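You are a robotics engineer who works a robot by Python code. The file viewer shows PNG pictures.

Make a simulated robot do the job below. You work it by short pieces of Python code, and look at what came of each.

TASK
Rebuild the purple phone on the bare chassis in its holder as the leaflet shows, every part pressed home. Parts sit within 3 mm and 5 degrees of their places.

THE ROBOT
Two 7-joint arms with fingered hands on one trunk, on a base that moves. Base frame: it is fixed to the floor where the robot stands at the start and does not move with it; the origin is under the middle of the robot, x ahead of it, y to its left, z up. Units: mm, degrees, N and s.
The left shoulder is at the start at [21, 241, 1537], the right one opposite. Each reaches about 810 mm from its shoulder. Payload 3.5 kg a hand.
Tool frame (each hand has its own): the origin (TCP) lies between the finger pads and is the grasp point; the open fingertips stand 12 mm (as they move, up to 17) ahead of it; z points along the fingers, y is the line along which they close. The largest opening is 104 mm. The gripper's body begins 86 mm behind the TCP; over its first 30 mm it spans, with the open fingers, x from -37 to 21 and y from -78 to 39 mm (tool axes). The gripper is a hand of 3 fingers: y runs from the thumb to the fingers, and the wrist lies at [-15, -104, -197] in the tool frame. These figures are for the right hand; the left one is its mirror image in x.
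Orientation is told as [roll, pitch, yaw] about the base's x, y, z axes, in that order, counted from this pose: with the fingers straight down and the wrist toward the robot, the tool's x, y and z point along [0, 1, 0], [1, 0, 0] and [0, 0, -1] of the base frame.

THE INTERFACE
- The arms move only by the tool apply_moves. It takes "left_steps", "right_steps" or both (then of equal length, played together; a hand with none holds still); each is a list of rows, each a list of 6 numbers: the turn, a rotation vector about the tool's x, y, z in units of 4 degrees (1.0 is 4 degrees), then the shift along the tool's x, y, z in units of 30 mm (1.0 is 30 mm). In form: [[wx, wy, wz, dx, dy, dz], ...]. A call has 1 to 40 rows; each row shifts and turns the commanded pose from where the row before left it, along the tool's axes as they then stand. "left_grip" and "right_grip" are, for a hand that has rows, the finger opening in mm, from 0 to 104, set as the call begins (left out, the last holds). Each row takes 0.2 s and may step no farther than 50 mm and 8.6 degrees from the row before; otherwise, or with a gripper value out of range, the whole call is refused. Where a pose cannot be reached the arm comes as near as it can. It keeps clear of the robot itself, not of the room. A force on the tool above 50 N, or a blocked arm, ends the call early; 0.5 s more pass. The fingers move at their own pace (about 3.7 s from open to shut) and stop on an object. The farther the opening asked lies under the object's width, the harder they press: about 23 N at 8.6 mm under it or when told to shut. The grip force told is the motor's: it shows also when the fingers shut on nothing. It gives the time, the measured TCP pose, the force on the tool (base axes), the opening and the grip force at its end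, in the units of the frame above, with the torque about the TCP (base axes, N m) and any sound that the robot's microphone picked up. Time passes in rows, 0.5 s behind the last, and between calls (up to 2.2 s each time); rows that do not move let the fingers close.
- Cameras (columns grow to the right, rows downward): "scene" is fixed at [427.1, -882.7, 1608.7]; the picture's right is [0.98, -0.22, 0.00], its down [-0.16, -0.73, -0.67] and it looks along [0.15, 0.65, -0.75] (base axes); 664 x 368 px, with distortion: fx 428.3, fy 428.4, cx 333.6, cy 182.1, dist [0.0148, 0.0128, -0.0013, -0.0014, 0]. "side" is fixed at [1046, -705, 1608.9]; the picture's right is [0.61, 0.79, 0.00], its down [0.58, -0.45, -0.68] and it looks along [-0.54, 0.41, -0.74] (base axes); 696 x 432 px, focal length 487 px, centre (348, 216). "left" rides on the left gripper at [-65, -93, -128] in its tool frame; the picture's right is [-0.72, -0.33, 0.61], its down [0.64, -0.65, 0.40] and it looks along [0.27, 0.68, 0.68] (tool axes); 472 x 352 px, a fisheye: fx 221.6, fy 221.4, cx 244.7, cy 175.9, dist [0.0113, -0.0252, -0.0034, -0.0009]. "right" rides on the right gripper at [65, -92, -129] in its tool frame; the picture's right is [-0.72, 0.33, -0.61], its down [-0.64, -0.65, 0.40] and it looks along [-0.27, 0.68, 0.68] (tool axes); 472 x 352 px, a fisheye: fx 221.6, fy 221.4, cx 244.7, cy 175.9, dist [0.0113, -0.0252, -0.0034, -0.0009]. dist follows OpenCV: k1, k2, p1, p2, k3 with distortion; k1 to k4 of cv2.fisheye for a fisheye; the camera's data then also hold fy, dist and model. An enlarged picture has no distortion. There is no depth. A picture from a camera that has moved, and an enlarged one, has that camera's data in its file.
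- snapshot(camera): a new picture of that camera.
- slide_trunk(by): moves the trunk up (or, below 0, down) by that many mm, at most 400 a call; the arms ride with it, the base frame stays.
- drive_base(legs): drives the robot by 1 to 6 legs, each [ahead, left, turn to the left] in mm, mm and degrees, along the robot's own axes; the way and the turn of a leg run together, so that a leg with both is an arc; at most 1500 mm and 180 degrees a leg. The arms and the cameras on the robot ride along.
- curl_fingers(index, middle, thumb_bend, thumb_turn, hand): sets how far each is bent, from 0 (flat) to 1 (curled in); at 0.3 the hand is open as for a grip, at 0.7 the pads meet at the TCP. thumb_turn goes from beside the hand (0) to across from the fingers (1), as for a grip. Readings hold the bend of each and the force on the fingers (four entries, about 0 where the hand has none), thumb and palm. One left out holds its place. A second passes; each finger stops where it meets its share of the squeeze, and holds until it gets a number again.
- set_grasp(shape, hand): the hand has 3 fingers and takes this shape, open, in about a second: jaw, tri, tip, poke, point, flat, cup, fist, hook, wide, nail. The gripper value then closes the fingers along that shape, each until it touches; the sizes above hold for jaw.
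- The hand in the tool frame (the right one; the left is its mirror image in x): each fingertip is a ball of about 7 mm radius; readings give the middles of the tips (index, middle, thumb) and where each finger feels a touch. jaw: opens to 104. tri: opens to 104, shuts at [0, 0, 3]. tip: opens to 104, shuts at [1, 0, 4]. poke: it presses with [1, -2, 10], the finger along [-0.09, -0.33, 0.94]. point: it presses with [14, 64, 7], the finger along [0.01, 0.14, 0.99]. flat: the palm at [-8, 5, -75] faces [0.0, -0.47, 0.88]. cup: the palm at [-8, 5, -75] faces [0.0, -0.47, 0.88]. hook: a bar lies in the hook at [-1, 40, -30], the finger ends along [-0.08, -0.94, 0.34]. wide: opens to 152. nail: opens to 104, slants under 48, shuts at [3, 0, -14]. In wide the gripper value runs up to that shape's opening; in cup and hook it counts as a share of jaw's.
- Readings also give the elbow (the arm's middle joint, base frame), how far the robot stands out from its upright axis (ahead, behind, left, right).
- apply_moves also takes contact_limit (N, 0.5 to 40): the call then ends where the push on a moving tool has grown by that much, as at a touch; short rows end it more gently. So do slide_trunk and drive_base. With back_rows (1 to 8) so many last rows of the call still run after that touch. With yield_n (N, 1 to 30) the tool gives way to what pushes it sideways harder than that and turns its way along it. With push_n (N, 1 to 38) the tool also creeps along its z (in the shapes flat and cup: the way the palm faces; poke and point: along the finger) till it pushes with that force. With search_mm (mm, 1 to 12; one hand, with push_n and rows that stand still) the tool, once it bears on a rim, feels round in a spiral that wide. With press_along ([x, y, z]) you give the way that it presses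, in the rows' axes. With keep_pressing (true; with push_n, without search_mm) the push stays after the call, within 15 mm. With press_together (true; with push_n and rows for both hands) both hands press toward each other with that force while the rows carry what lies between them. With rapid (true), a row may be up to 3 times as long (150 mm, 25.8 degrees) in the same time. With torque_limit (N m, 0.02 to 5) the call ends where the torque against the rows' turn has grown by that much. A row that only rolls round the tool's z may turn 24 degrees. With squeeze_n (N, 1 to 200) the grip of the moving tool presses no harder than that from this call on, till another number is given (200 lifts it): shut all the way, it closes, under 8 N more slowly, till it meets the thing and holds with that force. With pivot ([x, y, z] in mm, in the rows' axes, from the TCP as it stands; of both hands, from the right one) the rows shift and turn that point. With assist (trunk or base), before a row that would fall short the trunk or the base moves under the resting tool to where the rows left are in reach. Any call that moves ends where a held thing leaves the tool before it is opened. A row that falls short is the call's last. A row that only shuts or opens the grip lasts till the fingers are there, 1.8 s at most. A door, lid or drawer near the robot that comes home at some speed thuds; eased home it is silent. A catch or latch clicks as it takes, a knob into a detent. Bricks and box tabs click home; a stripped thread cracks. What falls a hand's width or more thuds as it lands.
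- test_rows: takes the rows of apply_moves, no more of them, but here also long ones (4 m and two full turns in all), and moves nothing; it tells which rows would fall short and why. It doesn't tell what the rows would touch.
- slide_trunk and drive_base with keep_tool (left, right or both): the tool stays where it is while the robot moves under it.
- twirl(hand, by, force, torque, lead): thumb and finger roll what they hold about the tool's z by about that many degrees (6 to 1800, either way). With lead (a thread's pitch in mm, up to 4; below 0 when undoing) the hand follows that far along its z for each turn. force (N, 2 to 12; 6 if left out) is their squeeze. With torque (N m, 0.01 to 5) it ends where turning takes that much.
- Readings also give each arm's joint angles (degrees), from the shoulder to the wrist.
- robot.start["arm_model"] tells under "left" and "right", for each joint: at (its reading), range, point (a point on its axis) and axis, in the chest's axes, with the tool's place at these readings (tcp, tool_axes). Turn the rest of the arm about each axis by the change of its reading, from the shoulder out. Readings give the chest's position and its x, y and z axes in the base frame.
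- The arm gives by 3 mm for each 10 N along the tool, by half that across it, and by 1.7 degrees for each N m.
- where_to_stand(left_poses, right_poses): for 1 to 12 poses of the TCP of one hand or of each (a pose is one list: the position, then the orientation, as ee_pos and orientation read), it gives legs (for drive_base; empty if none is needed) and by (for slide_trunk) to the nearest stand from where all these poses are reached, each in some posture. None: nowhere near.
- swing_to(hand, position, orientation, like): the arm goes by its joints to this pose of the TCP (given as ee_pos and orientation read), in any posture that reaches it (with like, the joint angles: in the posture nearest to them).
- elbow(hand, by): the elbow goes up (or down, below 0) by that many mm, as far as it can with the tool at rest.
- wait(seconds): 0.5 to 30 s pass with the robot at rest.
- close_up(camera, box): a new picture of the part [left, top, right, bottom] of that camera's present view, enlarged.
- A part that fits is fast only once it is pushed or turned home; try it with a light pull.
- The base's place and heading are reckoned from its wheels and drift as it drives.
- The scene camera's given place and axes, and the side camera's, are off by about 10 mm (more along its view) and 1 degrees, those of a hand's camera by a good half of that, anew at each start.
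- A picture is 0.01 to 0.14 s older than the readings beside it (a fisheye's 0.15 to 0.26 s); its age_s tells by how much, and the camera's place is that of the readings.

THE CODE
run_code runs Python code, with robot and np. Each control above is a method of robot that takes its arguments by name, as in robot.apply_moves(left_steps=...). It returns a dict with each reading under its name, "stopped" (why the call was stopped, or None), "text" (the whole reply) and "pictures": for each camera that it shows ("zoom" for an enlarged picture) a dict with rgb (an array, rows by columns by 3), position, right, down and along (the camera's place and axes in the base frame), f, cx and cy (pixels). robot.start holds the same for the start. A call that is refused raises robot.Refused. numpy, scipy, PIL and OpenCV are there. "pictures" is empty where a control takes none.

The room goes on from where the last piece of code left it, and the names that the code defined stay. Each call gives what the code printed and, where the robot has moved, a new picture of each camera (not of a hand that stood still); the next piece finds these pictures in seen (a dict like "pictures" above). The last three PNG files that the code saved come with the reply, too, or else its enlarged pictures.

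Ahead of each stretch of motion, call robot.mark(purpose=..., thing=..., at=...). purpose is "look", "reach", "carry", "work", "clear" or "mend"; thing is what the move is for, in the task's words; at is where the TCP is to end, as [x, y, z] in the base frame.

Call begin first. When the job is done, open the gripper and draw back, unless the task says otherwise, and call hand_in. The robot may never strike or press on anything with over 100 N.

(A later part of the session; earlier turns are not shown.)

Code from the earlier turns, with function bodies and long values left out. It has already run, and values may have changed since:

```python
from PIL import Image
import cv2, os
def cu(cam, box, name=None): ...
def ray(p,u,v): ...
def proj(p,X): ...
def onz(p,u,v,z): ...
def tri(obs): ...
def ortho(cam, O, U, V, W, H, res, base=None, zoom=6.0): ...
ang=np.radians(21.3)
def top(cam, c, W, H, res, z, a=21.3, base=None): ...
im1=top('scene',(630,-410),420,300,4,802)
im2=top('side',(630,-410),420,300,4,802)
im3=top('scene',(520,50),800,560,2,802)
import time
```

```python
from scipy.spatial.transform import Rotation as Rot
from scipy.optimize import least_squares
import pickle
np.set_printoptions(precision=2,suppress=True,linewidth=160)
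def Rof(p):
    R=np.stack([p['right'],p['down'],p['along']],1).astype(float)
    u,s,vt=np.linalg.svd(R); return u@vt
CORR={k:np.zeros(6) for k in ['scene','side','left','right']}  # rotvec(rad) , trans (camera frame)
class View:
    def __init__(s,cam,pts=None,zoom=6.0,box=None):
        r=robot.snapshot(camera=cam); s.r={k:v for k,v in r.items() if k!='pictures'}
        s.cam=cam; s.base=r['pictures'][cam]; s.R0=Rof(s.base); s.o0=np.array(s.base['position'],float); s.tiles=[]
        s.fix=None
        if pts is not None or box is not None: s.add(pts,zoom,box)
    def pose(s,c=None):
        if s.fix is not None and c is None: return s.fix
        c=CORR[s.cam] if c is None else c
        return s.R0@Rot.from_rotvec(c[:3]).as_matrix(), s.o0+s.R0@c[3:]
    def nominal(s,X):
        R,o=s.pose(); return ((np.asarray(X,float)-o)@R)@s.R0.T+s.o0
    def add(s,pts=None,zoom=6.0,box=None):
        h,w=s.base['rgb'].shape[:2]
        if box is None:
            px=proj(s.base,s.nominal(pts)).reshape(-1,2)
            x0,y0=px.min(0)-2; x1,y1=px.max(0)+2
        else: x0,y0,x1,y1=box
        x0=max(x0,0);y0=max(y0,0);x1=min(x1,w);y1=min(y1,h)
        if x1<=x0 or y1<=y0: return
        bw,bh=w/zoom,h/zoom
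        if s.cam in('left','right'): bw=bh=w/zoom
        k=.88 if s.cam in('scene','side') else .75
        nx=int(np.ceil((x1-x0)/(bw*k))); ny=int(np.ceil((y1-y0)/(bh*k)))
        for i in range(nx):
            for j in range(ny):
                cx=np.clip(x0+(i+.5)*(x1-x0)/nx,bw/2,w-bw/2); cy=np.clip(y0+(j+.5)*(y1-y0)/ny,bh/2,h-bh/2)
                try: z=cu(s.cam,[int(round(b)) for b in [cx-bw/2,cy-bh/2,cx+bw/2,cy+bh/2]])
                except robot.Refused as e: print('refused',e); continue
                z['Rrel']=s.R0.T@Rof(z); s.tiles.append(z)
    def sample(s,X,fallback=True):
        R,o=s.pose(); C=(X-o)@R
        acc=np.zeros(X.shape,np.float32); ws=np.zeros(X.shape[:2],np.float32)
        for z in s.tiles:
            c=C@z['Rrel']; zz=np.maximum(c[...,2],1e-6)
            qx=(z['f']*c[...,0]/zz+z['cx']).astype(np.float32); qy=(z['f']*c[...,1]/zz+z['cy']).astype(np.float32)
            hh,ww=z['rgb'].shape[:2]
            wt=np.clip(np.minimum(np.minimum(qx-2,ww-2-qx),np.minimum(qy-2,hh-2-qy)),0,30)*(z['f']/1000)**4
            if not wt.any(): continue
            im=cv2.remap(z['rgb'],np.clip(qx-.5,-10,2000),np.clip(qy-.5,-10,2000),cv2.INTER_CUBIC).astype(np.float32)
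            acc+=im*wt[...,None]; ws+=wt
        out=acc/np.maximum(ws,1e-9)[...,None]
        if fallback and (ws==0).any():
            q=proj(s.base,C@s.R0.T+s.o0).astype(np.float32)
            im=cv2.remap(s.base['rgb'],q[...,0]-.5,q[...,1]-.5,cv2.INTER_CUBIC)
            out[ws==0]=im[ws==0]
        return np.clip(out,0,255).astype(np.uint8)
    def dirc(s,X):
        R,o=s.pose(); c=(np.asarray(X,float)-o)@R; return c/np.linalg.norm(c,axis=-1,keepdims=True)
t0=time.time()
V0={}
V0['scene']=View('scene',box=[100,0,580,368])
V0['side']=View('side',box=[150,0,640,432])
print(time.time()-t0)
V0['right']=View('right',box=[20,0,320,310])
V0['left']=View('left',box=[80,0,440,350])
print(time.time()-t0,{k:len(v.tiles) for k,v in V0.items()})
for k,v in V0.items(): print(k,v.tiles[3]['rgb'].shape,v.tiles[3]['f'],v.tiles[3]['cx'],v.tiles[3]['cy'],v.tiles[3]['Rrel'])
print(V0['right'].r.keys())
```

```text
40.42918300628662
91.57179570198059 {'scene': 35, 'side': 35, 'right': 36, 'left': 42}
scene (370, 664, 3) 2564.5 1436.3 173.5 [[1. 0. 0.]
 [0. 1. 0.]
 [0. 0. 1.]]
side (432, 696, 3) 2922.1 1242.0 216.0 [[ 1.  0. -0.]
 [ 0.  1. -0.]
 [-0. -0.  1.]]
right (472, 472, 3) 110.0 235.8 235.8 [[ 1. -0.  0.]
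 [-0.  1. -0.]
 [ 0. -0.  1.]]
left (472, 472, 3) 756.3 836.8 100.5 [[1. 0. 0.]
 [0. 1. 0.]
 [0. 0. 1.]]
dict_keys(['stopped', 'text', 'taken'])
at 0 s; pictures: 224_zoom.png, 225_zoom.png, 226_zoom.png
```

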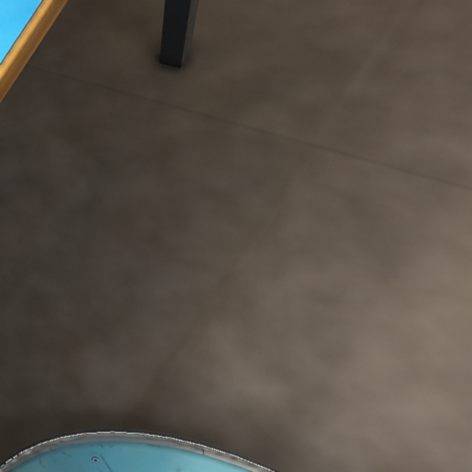

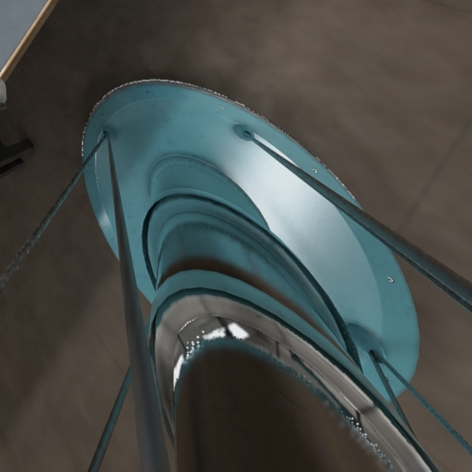

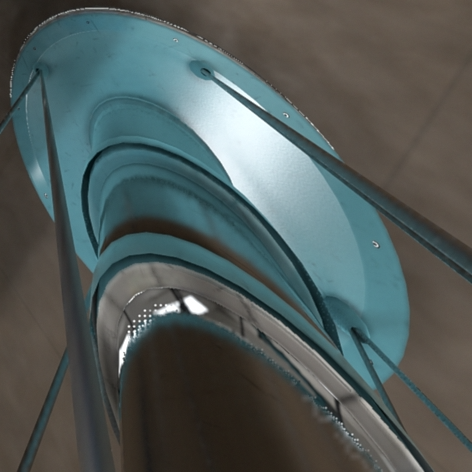

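```python
def axes(a):
    a=np.radians(a); return np.array([np.cos(a),np.sin(a),0]),np.array([-np.sin(a),np.cos(a),0])
class Plane:
    def __init__(s,c,W,H,res,a=21.3,U=None,V=None):
        ea,eb=axes(a); s.U=-eb if U is None else np.array(U,float); s.V=-ea if V is None else np.array(V,float)
        s.c=np.array(c,float); s.res=res; s.w=int(round(W*res)); s.h=int(round(H*res))
    def pt(s,u,v):
        u=np.asarray(u,float);v=np.asarray(v,float)
        return s.c+((u-s.w/2)/s.res)[...,None]*s.U+((v-s.h/2)/s.res)[...,None]*s.V
    def grid(s):
        uu,vv=np.meshgrid(np.arange(s.w)+.5,np.arange(s.h)+.5); return s.pt(uu,vv)
    def px(s,X,view=None):
        X=np.asarray(X,float)
        if view is not None:
            o=view.pose()[1]; n=np.cross(s.U,s.V); d=X-o
            X=o+d*(((s.c-o)@n)/(d@n))[...,None]
        return np.stack([(X-s.c)@s.U*s.res+s.w/2,(X-s.c)@s.V*s.res+s.h/2],-1)
    def img(s,view): return view.sample(s.grid())
def save(im,n): Image.fromarray(im).save(n)
P=Plane((630,-410,802),420,300,4)
save(P.img(V0['right']),'a.png'); save(P.img(V0['left']),'b.png')
```

```text
at 0 s; pictures: a.png, b.png
```

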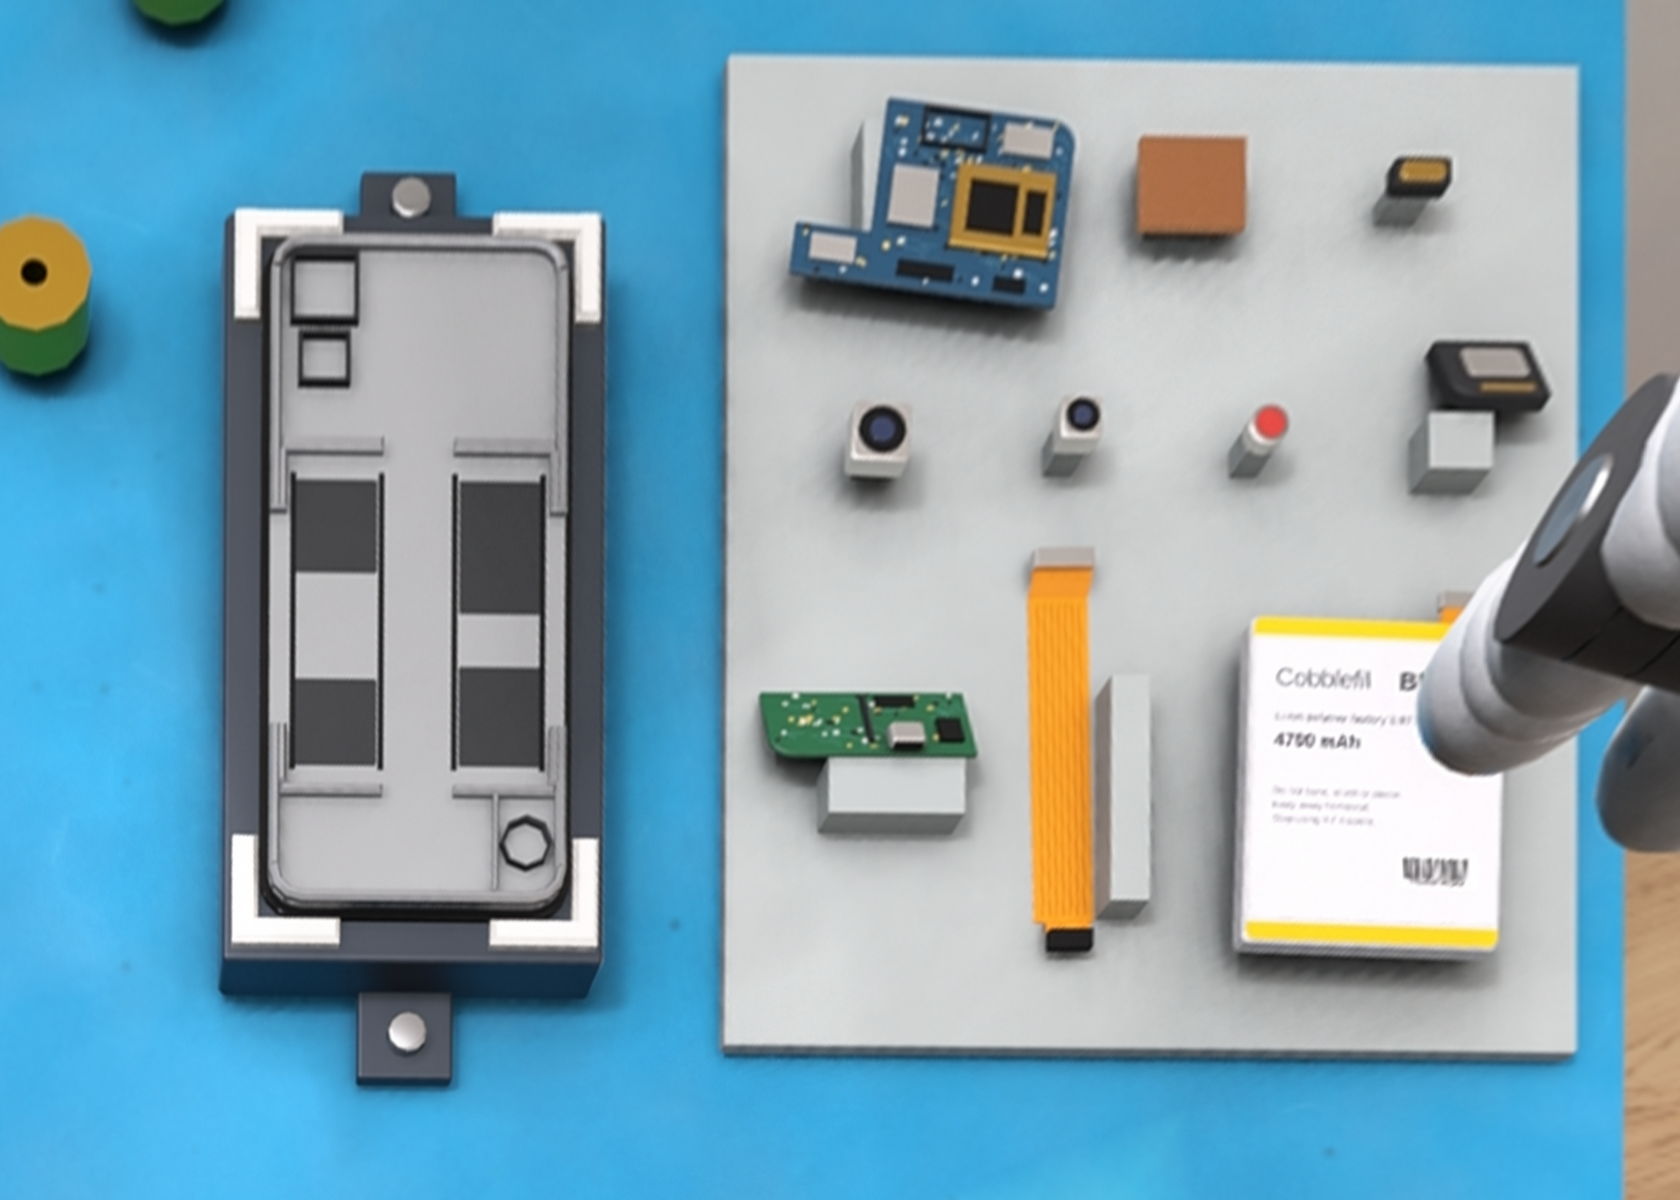

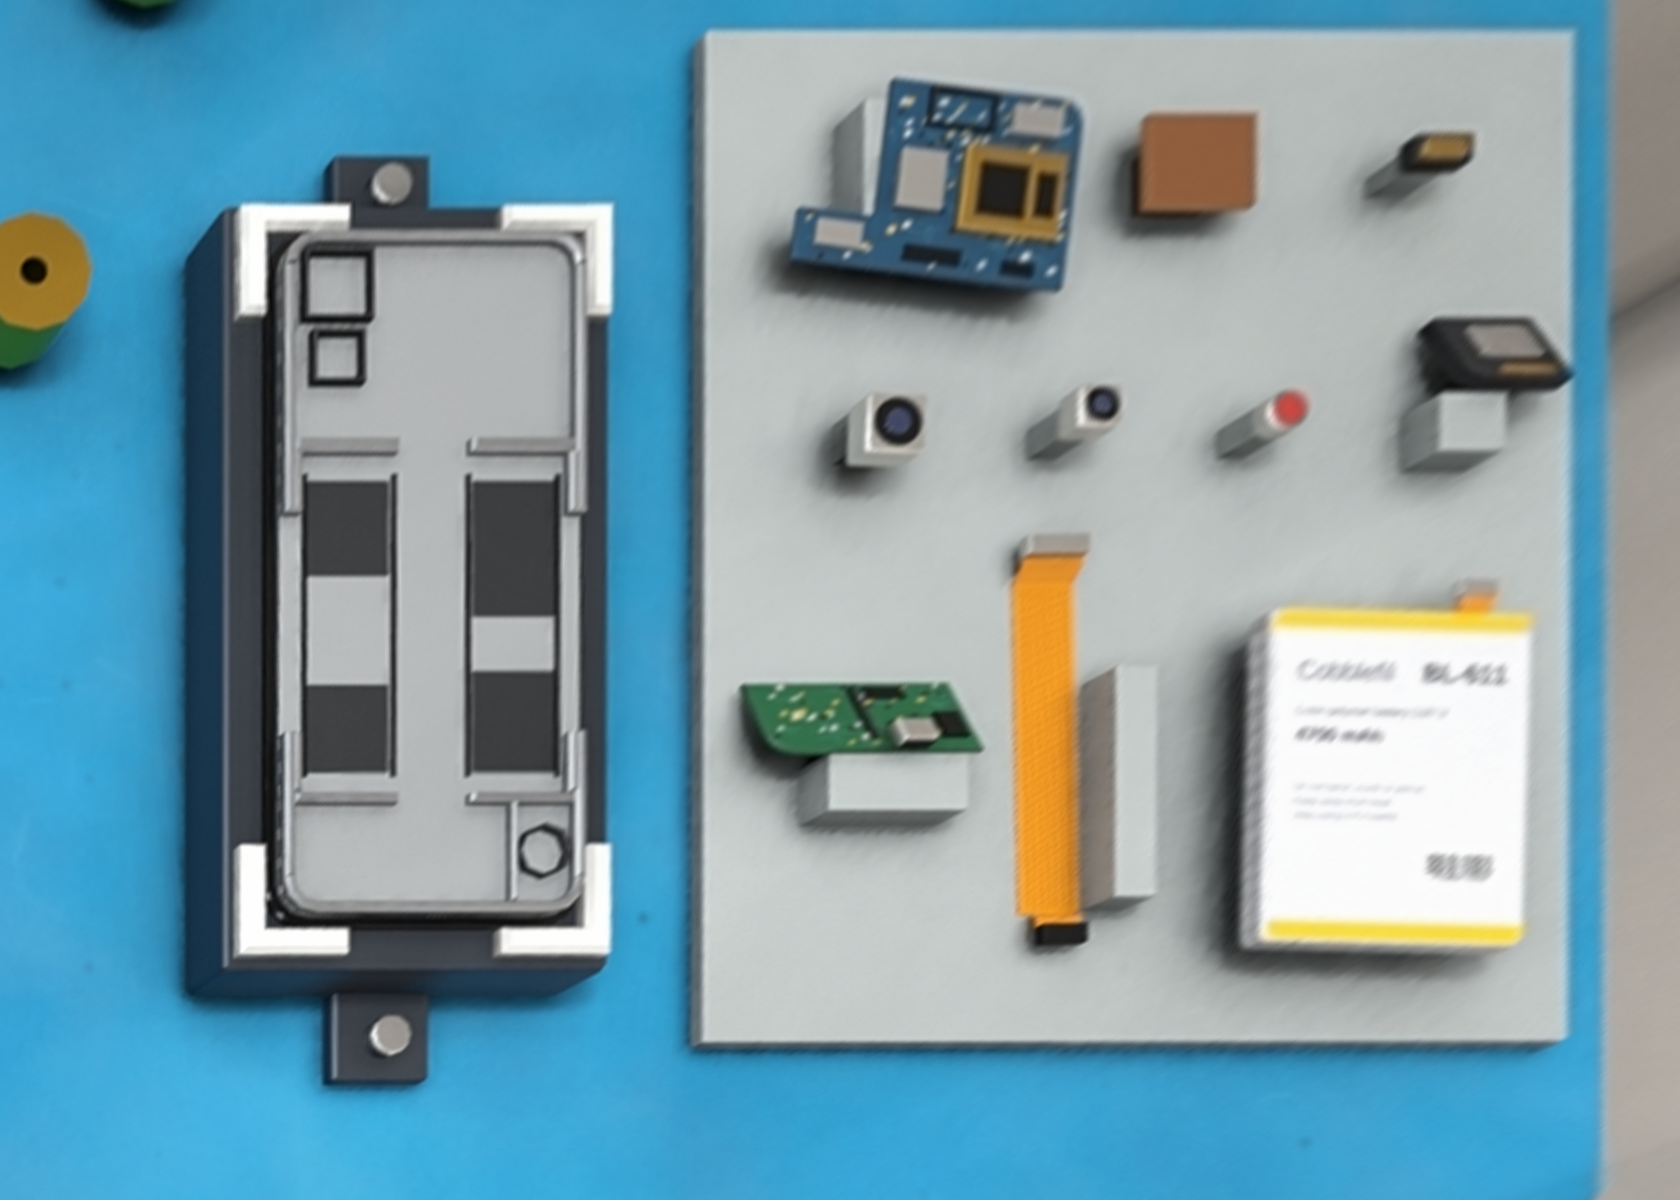

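```python
man={'mTL':[(697,37),(788,39),(729,55),(707,31)],'mTR':[(1554,54),None,(1578,67),(1575,30)],'mBR':[(1542,1042),(1629,1032),(1576,1052),(1568,1038)],'mBL':[(684,1026),(783,1022),(725,1045),(702,1041)],
'mot':[(1194,432),(1276,461),(1271,421),(1291,407)],'cb':[(802,439),(891,476),(883,428),(899,420)],'cs':[(1002,426),(1087,461),(1083,413),(1103,402)],'ear':[(1352,183),(1430,209),(1424,170),(1446,147)],
'p1':[(215,580),(317,625),(295,572),(306,575)],'p2':[(455,675),(552,717),(540,668),(554,672)],'d1':[(647,902),(747,887),(675,925),(643,918)],'d2':[(1308,1135),(1399,1116),(1329,1152),(1305,1142)],'nut1':[None,(72,322),(33,271),(33,269)]}
OBS=[] # (name, view, dir in camera frame, sigma rad)
for n,l in man.items():
    for cam,q in zip(['scene','side','right','left'],l):
        if q: OBS.append((n,V0[cam],V0[cam].dirc(P.pt(*q)),0.0004 if cam in('scene','side') else 0.0006))
def tri2(L):
    A=np.zeros((3,3)); b=np.zeros(3)
    for o,d,w in L:
        M=(np.eye(3)-np.outer(d,d))*w; A+=M; b+=M@o
    return np.linalg.solve(A,b)
CAMS=['scene','side','right','left']
SIG={'scene':np.r_[[np.radians(.7)]*3,7,7,12],'side':np.r_[[np.radians(.7)]*3,7,7,12],'right':np.r_[[np.radians(.4)]*3,4,4,6],'left':np.r_[[np.radians(.4)]*3,4,4,6]}
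def BA(OBS,level=[],verbose=True):
    names=sorted({o[0] for o in OBS}); idx={n:i for i,n in enumerate(names)}
    X0=np.array([tri2([(v.pose()[1],v.pose()[0]@d,1) for m,v,d,s in OBS if m==n]) for n in names])
    views=list({id(o[1]):o[1] for o in OBS}.values())
    grp=[(v,np.array([idx[o[0]] for o in OBS if o[1] is v]),np.array([o[2] for o in OBS if o[1] is v]),np.array([o[3] for o in OBS if o[1] is v])) for v in views]
    def res(x):
        C={c:x[6*i:6*i+6]*SIG[c] for i,c in enumerate(CAMS)}; X=x[24:].reshape(-1,3); out=[x[:24]]
        for v,ii,D,s in grp:
            R,o=v.pose(C[v.cam]); c=(X[ii]-o)@R; c/=np.linalg.norm(c,axis=1,keepdims=True)
            out.append(((c-D)/s[:,None]).ravel())
        for L,sg in level:
            z=X[[idx[n] for n in L if n in idx],2]; out.append((z-z.mean())/sg)
        return np.concatenate(out)
    x0=np.r_[np.concatenate([CORR[c]/SIG[c] for c in CAMS]),X0.ravel()]
    s=least_squares(res,x0,loss='soft_l1',f_scale=2.5)
    for i,c in enumerate(CAMS): CORR[c]=s.x[6*i:6*i+6]*SIG[c]
    X=s.x[24:].reshape(-1,3)
    if verbose:
        for c in CAMS: print(c,np.degrees(CORR[c][:3]),CORR[c][3:])
        for v,ii,D,sg in grp:
            e=np.linalg.norm(v.dirc(X[ii])-D,axis=1)*np.linalg.norm(X[ii]-v.pose()[1],axis=1); print(v.cam,len(e),'median mm',np.median(e).round(3),'max',e.max().round(2))
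    return dict(zip(names,X))
PT=BA(OBS,[(['mTL','mTR','mBR','mBL'],.1),(['d1','d2'],.2),(['p1','p2'],.2)])
for n,x in PT.items(): print(n,x)
P2=Plane((560,100,800),1000,620,1.6)
save(P2.img(V0['scene']),'a.png');save(P2.img(V0['side']),'b.png');save(P2.img(V0['left']),'c.png')
```

```text
scene [-0.38 -0.22 -0.71] [ 1.46 -0.05 -9.58]
side [ 0.67  0.3  -0.47] [-0.89 -3.29 -3.28]
right [ 0.09  0.2  -0.28] [-3.94  0.29 -4.87]
left [-0.02  0.47  0.13] [ 1.17 -3.37  4.73]
scene 12 median mm 0.087 max 0.23
side 12 median mm 0.08 max 0.28
right 13 median mm 0.07 max 0.22
left 13 median mm 0.114 max 0.32
cb [ 659.39 -400.54  812.94]
cs [ 681.13 -444.88  812.8 ]
d1 [ 540.66 -398.61  797.05]
d2 [ 548.67 -574.88  796.98]
ear [ 770.65 -501.5   810.76]
mBL [ 514.5  -421.05  800.55]
mBR [ 592.3  -622.    800.56]
mTL [ 746.82 -330.79  800.56]
mTR [ 824.4  -531.52  800.55]
mot [ 698.1  -488.77  811.53]
nut1 [ 618.52 -193.51  812.38]
p1 [ 572.04 -280.34  814.32]
p2 [ 572.41 -344.12  814.3 ]
at 0 s; pictures: a.png, b.png, c.png
```

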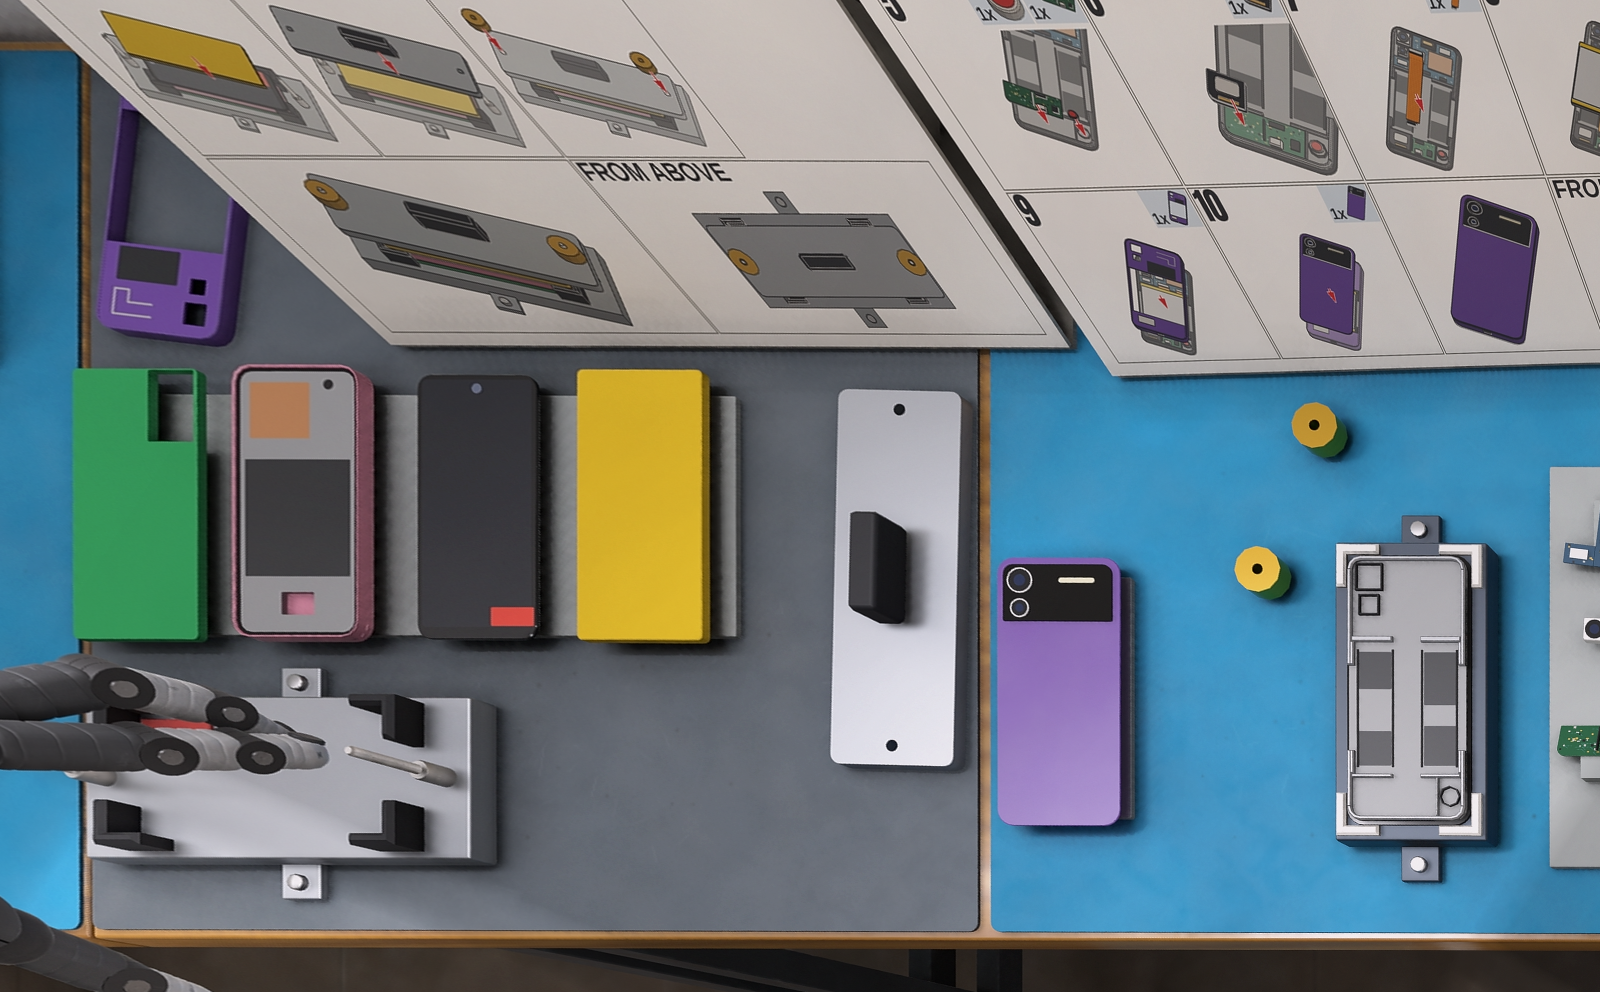

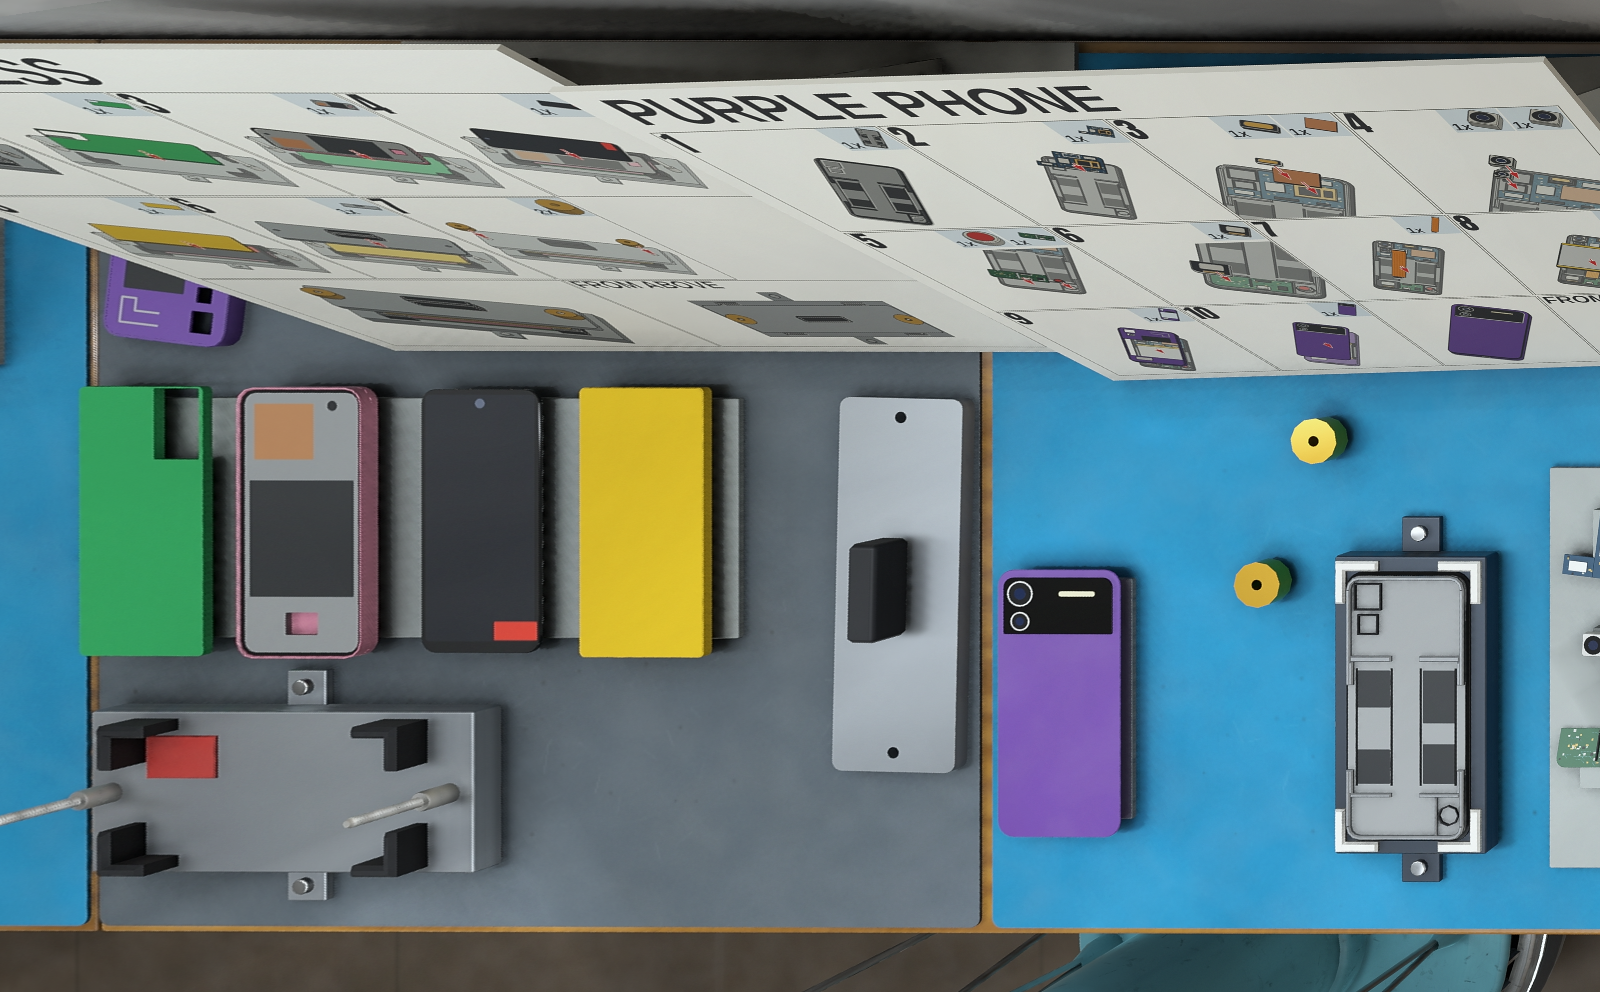

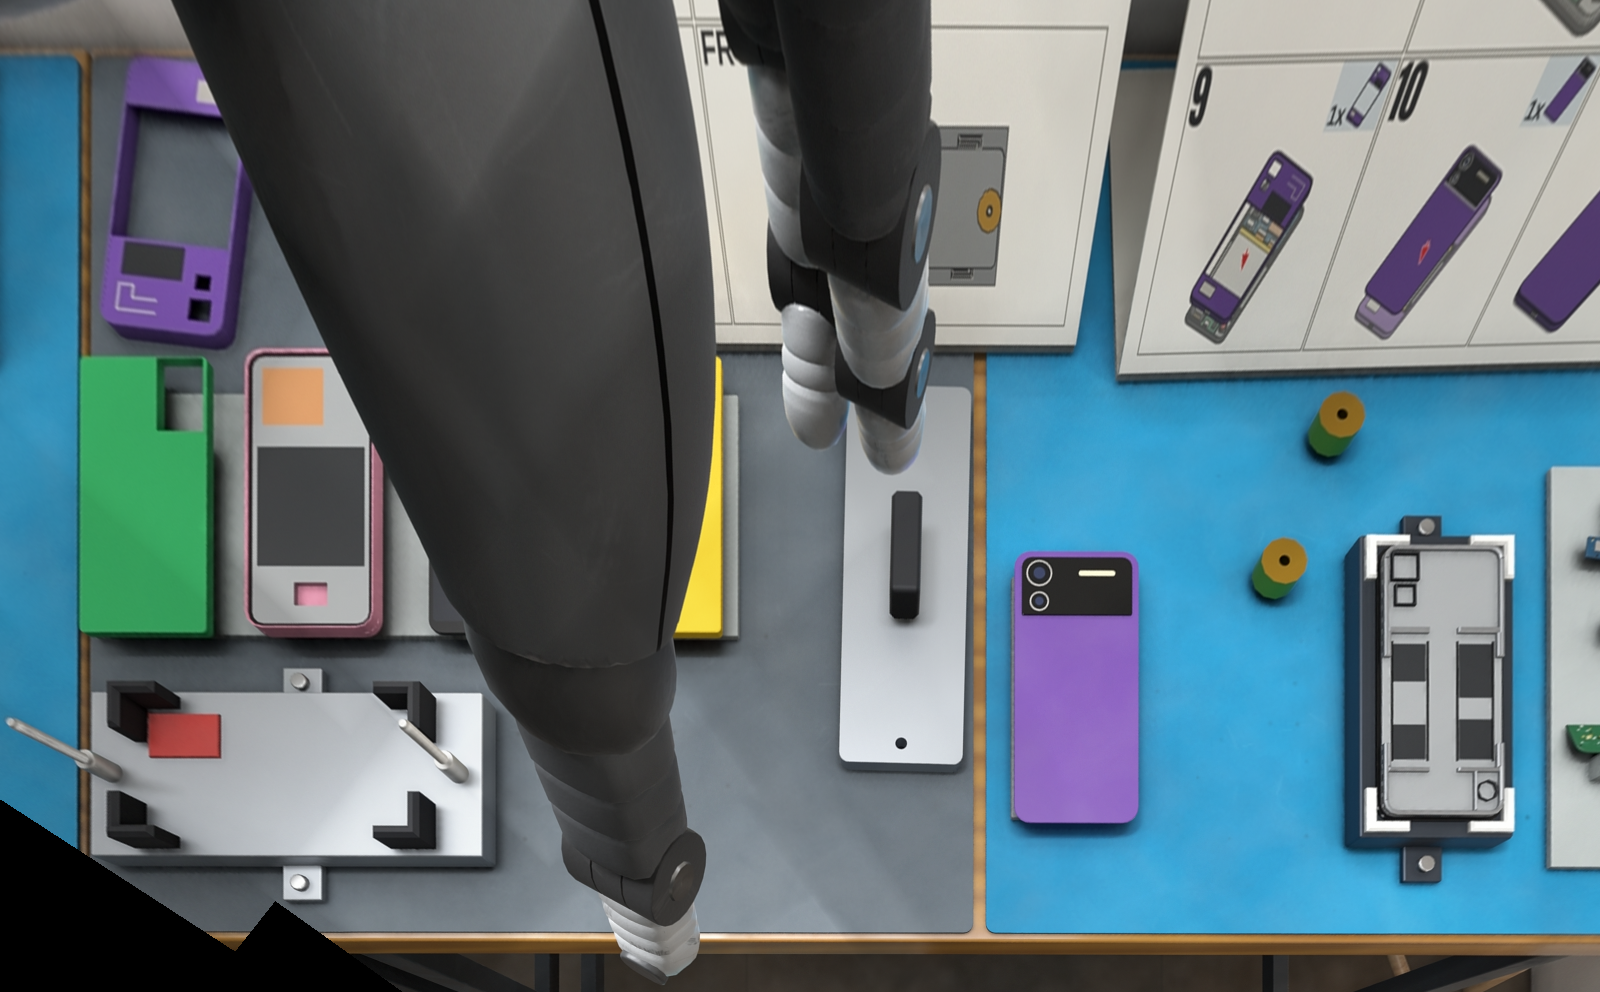

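```python
def gradim(im,s=1.2):
    f=cv2.GaussianBlur(np.sqrt(im.astype(np.float32)+8),(0,0),s)
    gx=cv2.Sobel(f,cv2.CV_32F,1,0); gy=cv2.Sobel(f,cv2.CV_32F,0,1)
    return np.concatenate([gx,gy],-1)
def ncc(T,I,mask=None):
    if mask is not None: T=T*mask[...,None]
    num=sum(cv2.matchTemplate(np.ascontiguousarray(I[...,k]),np.ascontiguousarray(T[...,k]),cv2.TM_CCORR) for k in range(T.shape[2]))
    m=np.ones(T.shape[:2],np.float32) if mask is None else mask
    den=np.sqrt(np.maximum(cv2.matchTemplate((I**2).sum(-1),m,cv2.TM_CCORR),1e-6)*(T**2).sum())
    S=num/den
    j,i=np.unravel_index(S.argmax(),S.shape); dx=dy=0
    if 0<i<S.shape[1]-1: dx=.5*(S[j,i-1]-S[j,i+1])/(S[j,i-1]-2*S[j,i]+S[j,i+1])
    if 0<j<S.shape[0]-1: dy=.5*(S[j-1,i]-S[j+1,i])/(S[j-1,i]-2*S[j,i]+S[j+1,i])
    return i+dx-(S.shape[1]-1)/2,j+dy-(S.shape[0]-1)/2,S[j,i]
def match(X,ref,v,size=14,search=4,res=6,U=None,V=None,Xref=None,blur=1.5):
    Xref=X if Xref is None else Xref
    T=gradim(Plane(Xref,size+2,size+2,res,U=U,V=V).img(ref),blur)[res:-res,res:-res]
    Pb=Plane(X,size+2*search+2,size+2*search+2,res,U=U,V=V)
    I=gradim(Pb.img(v),blur)[res:-res,res:-res]
    dx,dy,sc=ncc(T,I)
    return Pb.pt(Pb.w/2+dx,Pb.h/2+dy),sc
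def ray2(v,X):
    o=v.pose()[1]; d=np.asarray(X,float)-o; L=np.linalg.norm(d); return (o,d/L,1.0)
def triP(Pl,L): return tri2([ray2(v,Pl.pt(*q)) for v,q in L])
FEAT={}
sc_,sd_,ri_,le_=[V0[k] for k in CAMS]
for n,a,b in [('hole1',(899,409),(901,417)),('hole2',(891,745),(893,752)),('lens1',(1019,579),(1019,594)),('lens2',(1019,608),(1019,621)),('flash',(1092,580),(1092,594)),('red',(491,607),(494,622)),('dot',(477,388),(480,403)),('or',(309,438),(313,460)),('dot2',(328,384),(332,405)),('nut2',(1314,425),(1313,441)),('mfL',(120,295),(127,304)),('pk',(350,576),(353,597))]:
    FEAT[n]=(triP(P2,[(sc_,a),(sd_,b)]),None,None,12)
for n in ['p1','p2','nut1']: FEAT[n]=(PT[n],None,None,8)
FEAT['mot']=(PT['mot'],None,None,7)
# leaflet: 
from itertools import product
Lp=[triP(P2,[(sc_,a),(sd_,b)]) for a,b in [((1366,182),(1370,303)),((1547,176),(1541,296)),((1185,186),(1198,308)),((1282,358),(1279,366)),((1445,353),(1440,361))]]
print(np.array(Lp))
for n,f in FEAT.items(): print(n,f[0])
```

```text
[[ 825.51 -237.6   883.77]
 [ 865.18 -328.61  884.63]
 [ 786.69 -145.9   883.1 ]
 [ 747.16 -154.63  806.66]
 [ 786.61 -247.26  806.97]]
hole1 [631.65  54.31 805.94]
hole2 [435.72 -16.18 805.42]
lens1 [559.5  -58.77 811.61]
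lens2 [543.08 -63.65 810.09]
flash [ 575.41 -100.12  810.85]
red [425.37 237.34 811.45]
dot [547.91 294.74 811.19]
or [481.29 371.2  816.48]
dot2 [516.38 373.71 815.64]
nut2 [ 713.6  -194.07  812.44]
mfL [522.02 528.57 806.01]
pk [411.71 318.2  815.99]
p1 [ 572.04 -280.34  814.32]
p2 [ 572.41 -344.12  814.3 ]
nut1 [ 618.52 -193.51  812.38]
mot [ 698.1  -488.77  811.53]
at 0 s; pictures: none, as the robot has not moved
```

```python
Lp=np.array(Lp); c=Lp.mean(0); nL=np.linalg.svd(Lp-c)[2][2]
UL=Lp[1]-Lp[2]; UL[2]=0; UL/=np.linalg.norm(UL); VL=np.cross(nL,UL); VL*=-np.sign(VL[2])
print(UL,VL)
for i in range(-1,3):
    for j in range(-2,1):
        FEAT[f'L{i}_{j}']=(Lp[0]+UL*((i-1)*99.4+8)+VL*(j*87+8),UL,VL,22)
FEAT['Lfa']=(Lp[0]+UL*(99.4+70)+VL*8,UL,VL,22)
for n,a,b,s in [('bl',(1350,694),(1433,724),12),('mah',(1215,750),(1300,780),12),('bar',(1345,878),(1430,908),14),('p3',(213,684),(317,728),6),('p4',(378,622),(476,664),6)]:
    FEAT[n]=(tri2([(v.pose()[1],v.pose()[0]@(v.R0.T@((P.pt(*q)-v.o0)/np.linalg.norm(P.pt(*q)-v.o0))),1) for v,q in [(sc_,a),(sd_,b)]]),None,None,s)
for n in ['p1','p2','p3','p4']: FEAT.pop(n)
def automatch(views,names,ref,thr=.6,search=4,verbose=False):
    O=[]
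    for n in names:
        X,U,V,s=FEAT[n]; o=[]
        for v in views:
            Y,scv=match(X,ref,v,size=s,search=search,U=U,V=V)
            if verbose: print(n,v.cam,(Y-X).round(2),round(float(scv),2))
            if scv>thr: o.append((n,v,v.dirc(Y),0.00012 if v.cam in('scene','side') else 0.0003))
        if o: O+=o+[(n,ref,ref.dirc(X),0.00012)]
    return O
MANOBS=[o for o in OBS if o[0] not in FEAT]
LEVEL=[(['mTL','mTR','mBR','mBL'],.1),(['d1','d2'],.2),(['p1','p2'],.2),(['hole1','hole2'],.1),(['nut1','nut2'],.1),(['red','dot'],.1),(['L-1_0','L0_0'],5)]
for it in range(2):
    AO=automatch([sd_,ri_,le_],list(FEAT),sc_,thr=.72,verbose=(it==1))
    PT=BA(MANOBS+AO,LEVEL)
    for n in FEAT:
        if n in PT: FEAT[n]=(PT[n],)+FEAT[n][1:]
```

```text
[ 0.39 -0.92  0.  ] [-0.42 -0.18 -0.89]
scene [-0.51 -0.28 -0.66] [ 1.94 -3.01 -9.04]
side [ 0.85  0.31 -0.44] [-1.32 -1.47 -1.96]
right [ 0.19  0.24 -0.24] [-4.    0.96 -5.26]
left [0.04 0.47 0.11] [ 1.11 -3.49  4.64]
scene 37 median mm 0.041 max 0.3
side 31 median mm 0.041 max 0.35
right 29 median mm 0.069 max 0.3
left 25 median mm 0.079 max 0.28
hole1 side [0.04 0.03 0.  ] 0.96
hole1 right [0.03 0.04 0.  ] 0.83
hole1 left [ 1.73 -3.62  0.  ] 0.24
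hole2 side [-0.08  0.08  0.  ] 0.95
hole2 right [-0.08  0.09  0.  ] 0.88
hole2 left [-0.01  0.04  0.  ] 0.97
lens1 side [ 0.   -0.11  0.  ] 0.95
lens1 right [-0.06 -0.03  0.  ] 0.82
lens1 left [ 0.01 -0.04  0.  ] 0.89
lens2 side [ 0.03 -0.11  0.  ] 0.96
lens2 right [-0.03 -0.05  0.  ] 0.9
lens2 left [ 0.02 -0.06  0.  ] 0.94
flash side [ 0.07 -0.22  0.  ] 0.98
flash right [ 0.02 -0.13  0.  ] 0.81
flash left [ 0.08 -0.06  0.  ] 0.91
red side [ 0.02 -0.03  0.  ] 0.96
red right [-2.4  -0.21  0.  ] 0.03
red left [1.11 1.62 0.  ] 0.14
dot side [0.03 0.03 0.  ] 0.96
dot right [ 0.05 -0.    0.  ] 0.78
dot left [-1.63 -3.2   0.  ] 0.12
or side [-0.06 -0.01  0.  ] 0.96
or right [2.36 4.97 0.  ] 0.12
or left [-0.05  0.1   0.  ] 0.95
dot2 side [ 0.02 -0.05  0.  ] 0.94
dot2 right [-0.46 -4.31  0.  ] 0.13
dot2 left [-0.17  0.33  0.  ] 0.33
nut2 side [-0.03 -0.08  0.  ] 0.96
nut2 right [0.   0.05 0.  ] 0.82
nut2 left [0.01 0.08 0.  ] 0.85
mfL side [-0.17 -0.13  0.  ] 0.96
mfL right [ 1.02 -3.43  0.  ] 0.15
mfL left [0.03 0.07 0.  ] 0.83
pk side [-0.08  0.06  0.  ] 0.86
pk right [-3.52  0.26  0.  ] 0.11
pk left [-0.1  -0.19  0.  ] 0.92
nut1 side [-0.05 -0.04  0.  ] 0.97
nut1 right [0.08 0.07 0.  ] 0.91
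nut1 left [-0.06  0.01  0.  ] 0.92
mot side [-0.  0.  0.] 0.99
mot right [0.12 0.6  0.  ] 0.65
mot left [0.24 0.65 0.  ] 0.66
L-1_-2 side [-0.11 -4.4  -3.55] 0.07
L-1_-2 right [-2.81  3.15 -2.59] 0.74
L-1_-2 left [-0.44  2.12  0.83] 0.12
L-1_-1 side [ 0.18 -0.34  0.06] 0.8
L-1_-1 right [-0.02 -0.03 -0.05] 0.9
L-1_-1 left [-0.06  0.15  0.  ] 0.87
L-1_0 side [0.01 0.1  0.09] 0.71
L-1_0 right [0.01 0.02 0.04] 0.88
L-1_0 left [-0.01  0.1   0.06] 0.87
L0_-2 side [-1.23  3.82  0.72] 0.06
L0_-2 right [-2.8   3.15 -2.55] 0.72
L0_-2 left [-2.56  2.19 -2.86] 0.13
L0_-1 side [ 0.23 -0.28  0.2 ] 0.79
L0_-1 right [-0.    0.01 -0.  ] 0.85
L0_-1 left [-0.04  0.2   0.09] 0.8
L0_0 side [0.1  0.05 0.23] 0.77
L0_0 right [ 0.06 -0.03  0.08] 0.85
L0_0 left [0.07 0.02 0.15] 0.82
L1_-2 side [ 0.89 -2.87 -0.61] 0.1
L1_-2 right [-2.81  3.14 -2.59] 0.74
L1_-2 left [-2.45  2.06 -2.76] 0.1
L1_-1 side [ 0.31 -0.16  0.43] 0.77
L1_-1 right [0.   0.02 0.02] 0.8
L1_-1 left [-0.06  0.15  0.01] 0.67
L1_0 side [ 0.11 -0.01  0.19] 0.86
L1_0 right [ 0.05 -0.14 -0.02] 0.86
L1_0 left [ 0.07 -0.13  0.03] 0.78
L2_-2 side [ 2.27 -3.38  1.45] 0.18
L2_-2 right [-2.69  3.2  -2.33] 0.68
L2_-2 left [-2.63  2.84 -2.5 ] 0.13
L2_-1 side [ 0.04 -0.09  0.  ] 0.76
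L2_-1 right [-0.01 -0.06 -0.06] 0.74
L2_-1 left [-0.02 -0.04 -0.07] 0.66
L2_0 side [-0.04 -0.02 -0.09] 0.83
L2_0 right [-0.04  0.03 -0.04] 0.86
L2_0 left [-0.08 -0.03 -0.17] 0.8
Lfa side [-0.   -0.09 -0.07] 0.77
Lfa right [0.   0.05 0.04] 0.87
Lfa left [-0.04  0.01 -0.06] 0.82
bl side [0. 0. 0.] 0.99
bl right [0.16 0.03 0.  ] 0.33
bl left [-0.24  0.23  0.  ] 0.43
mah side [0.02 0.04 0.  ] 0.98
mah right [0.08 0.02 0.  ] 0.72
mah left [-0.12  0.12  0.  ] 0.48
bar side [0.01 0.03 0.  ] 0.95
bar right [ 0.   -0.02  0.  ] 0.49
bar left [-0.2   0.11  0.  ] 0.37
scene [-0.5  -0.28 -0.67] [ 1.96 -2.85 -9.07]
side [ 0.83  0.33 -0.45] [-1.48 -1.64 -2.12]
right [ 0.19  0.23 -0.24] [-4.01  0.92 -5.2 ]
left [0.04 0.47 0.11] [ 1.08 -3.46  4.73]
scene 39 median mm 0.036 max 0.31
side 35 median mm 0.035 max 0.34
right 30 median mm 0.085 max 0.28
left 27 median mm 0.088 max 0.27
at 0 s; pictures: none, as the robot has not moved
```

```python
for n in list(FEAT):
    if n.endswith('_-2'): FEAT.pop(n)
AO=[o for o in AO if o[0] in FEAT]
PT=BA(MANOBS+AO,LEVEL,verbose=False)
for n in ['mTL','mTR','mBL','mBR','p1','p2','d1']: print(n,PT[n])
print(np.degrees(np.arctan2(*(PT['mTL']-PT['mBL'])[1::-1])),np.degrees(np.arctan2(*(PT['mTR']-PT['mBR'])[1::-1])),np.linalg.norm(PT['mTL']-PT['mBL']),np.linalg.norm(PT['mTL']-PT['mTR']))
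def gridim(im,Pl,step=10,off=(0,0)):
    im=np.ascontiguousarray(im.copy()); W=Pl.w/Pl.res; H=Pl.h/Pl.res
    for k in range(int(np.ceil((off[0]-W/2)/step)),int((off[0]+W/2)//step)+1):
        x=int(round(Pl.w/2+(k*step-off[0])*Pl.res)); cv2.line(im,(x,0),(x,10),(255,0,0),1); cv2.putText(im,str(k*step),(x+2,22),0,.45,(255,0,0),1)
    for k in range(int(np.ceil((off[1]-H/2)/step)),int((off[1]+H/2)//step)+1):
        y=int(round(Pl.h/2-(k*step-off[1])*Pl.res)); cv2.line(im,(0,y),(10,y),(255,0,0),1); cv2.putText(im,str(k*step),(12,y+4),0,.45,(255,0,0),1)
    return im
ea,eb=axes(21.3)
C0=PT['p1']-eb*30-ea*(-0.5); print(C0)
Pc=Plane(C0,100,185,8)
save(np.hstack([gridim(Pc.img(v),Pc) for v in (sc_,sd_)]),'a.png')
```

```text
mTL [ 746.03 -330.85  801.96]
mTR [ 823.58 -531.24  801.96]
mBL [ 514.01 -420.79  801.95]
mBR [ 591.79 -621.41  801.95]
p1 [ 571.49 -280.37  815.64]
p2 [ 571.87 -344.04  815.62]
d1 [ 540.15 -398.42  798.42]
21.189244539134933 21.25721365793383 248.83716169188148 214.86813132784266
[ 582.85 -308.14  815.64]
at 0 s; pictures: a.png
```

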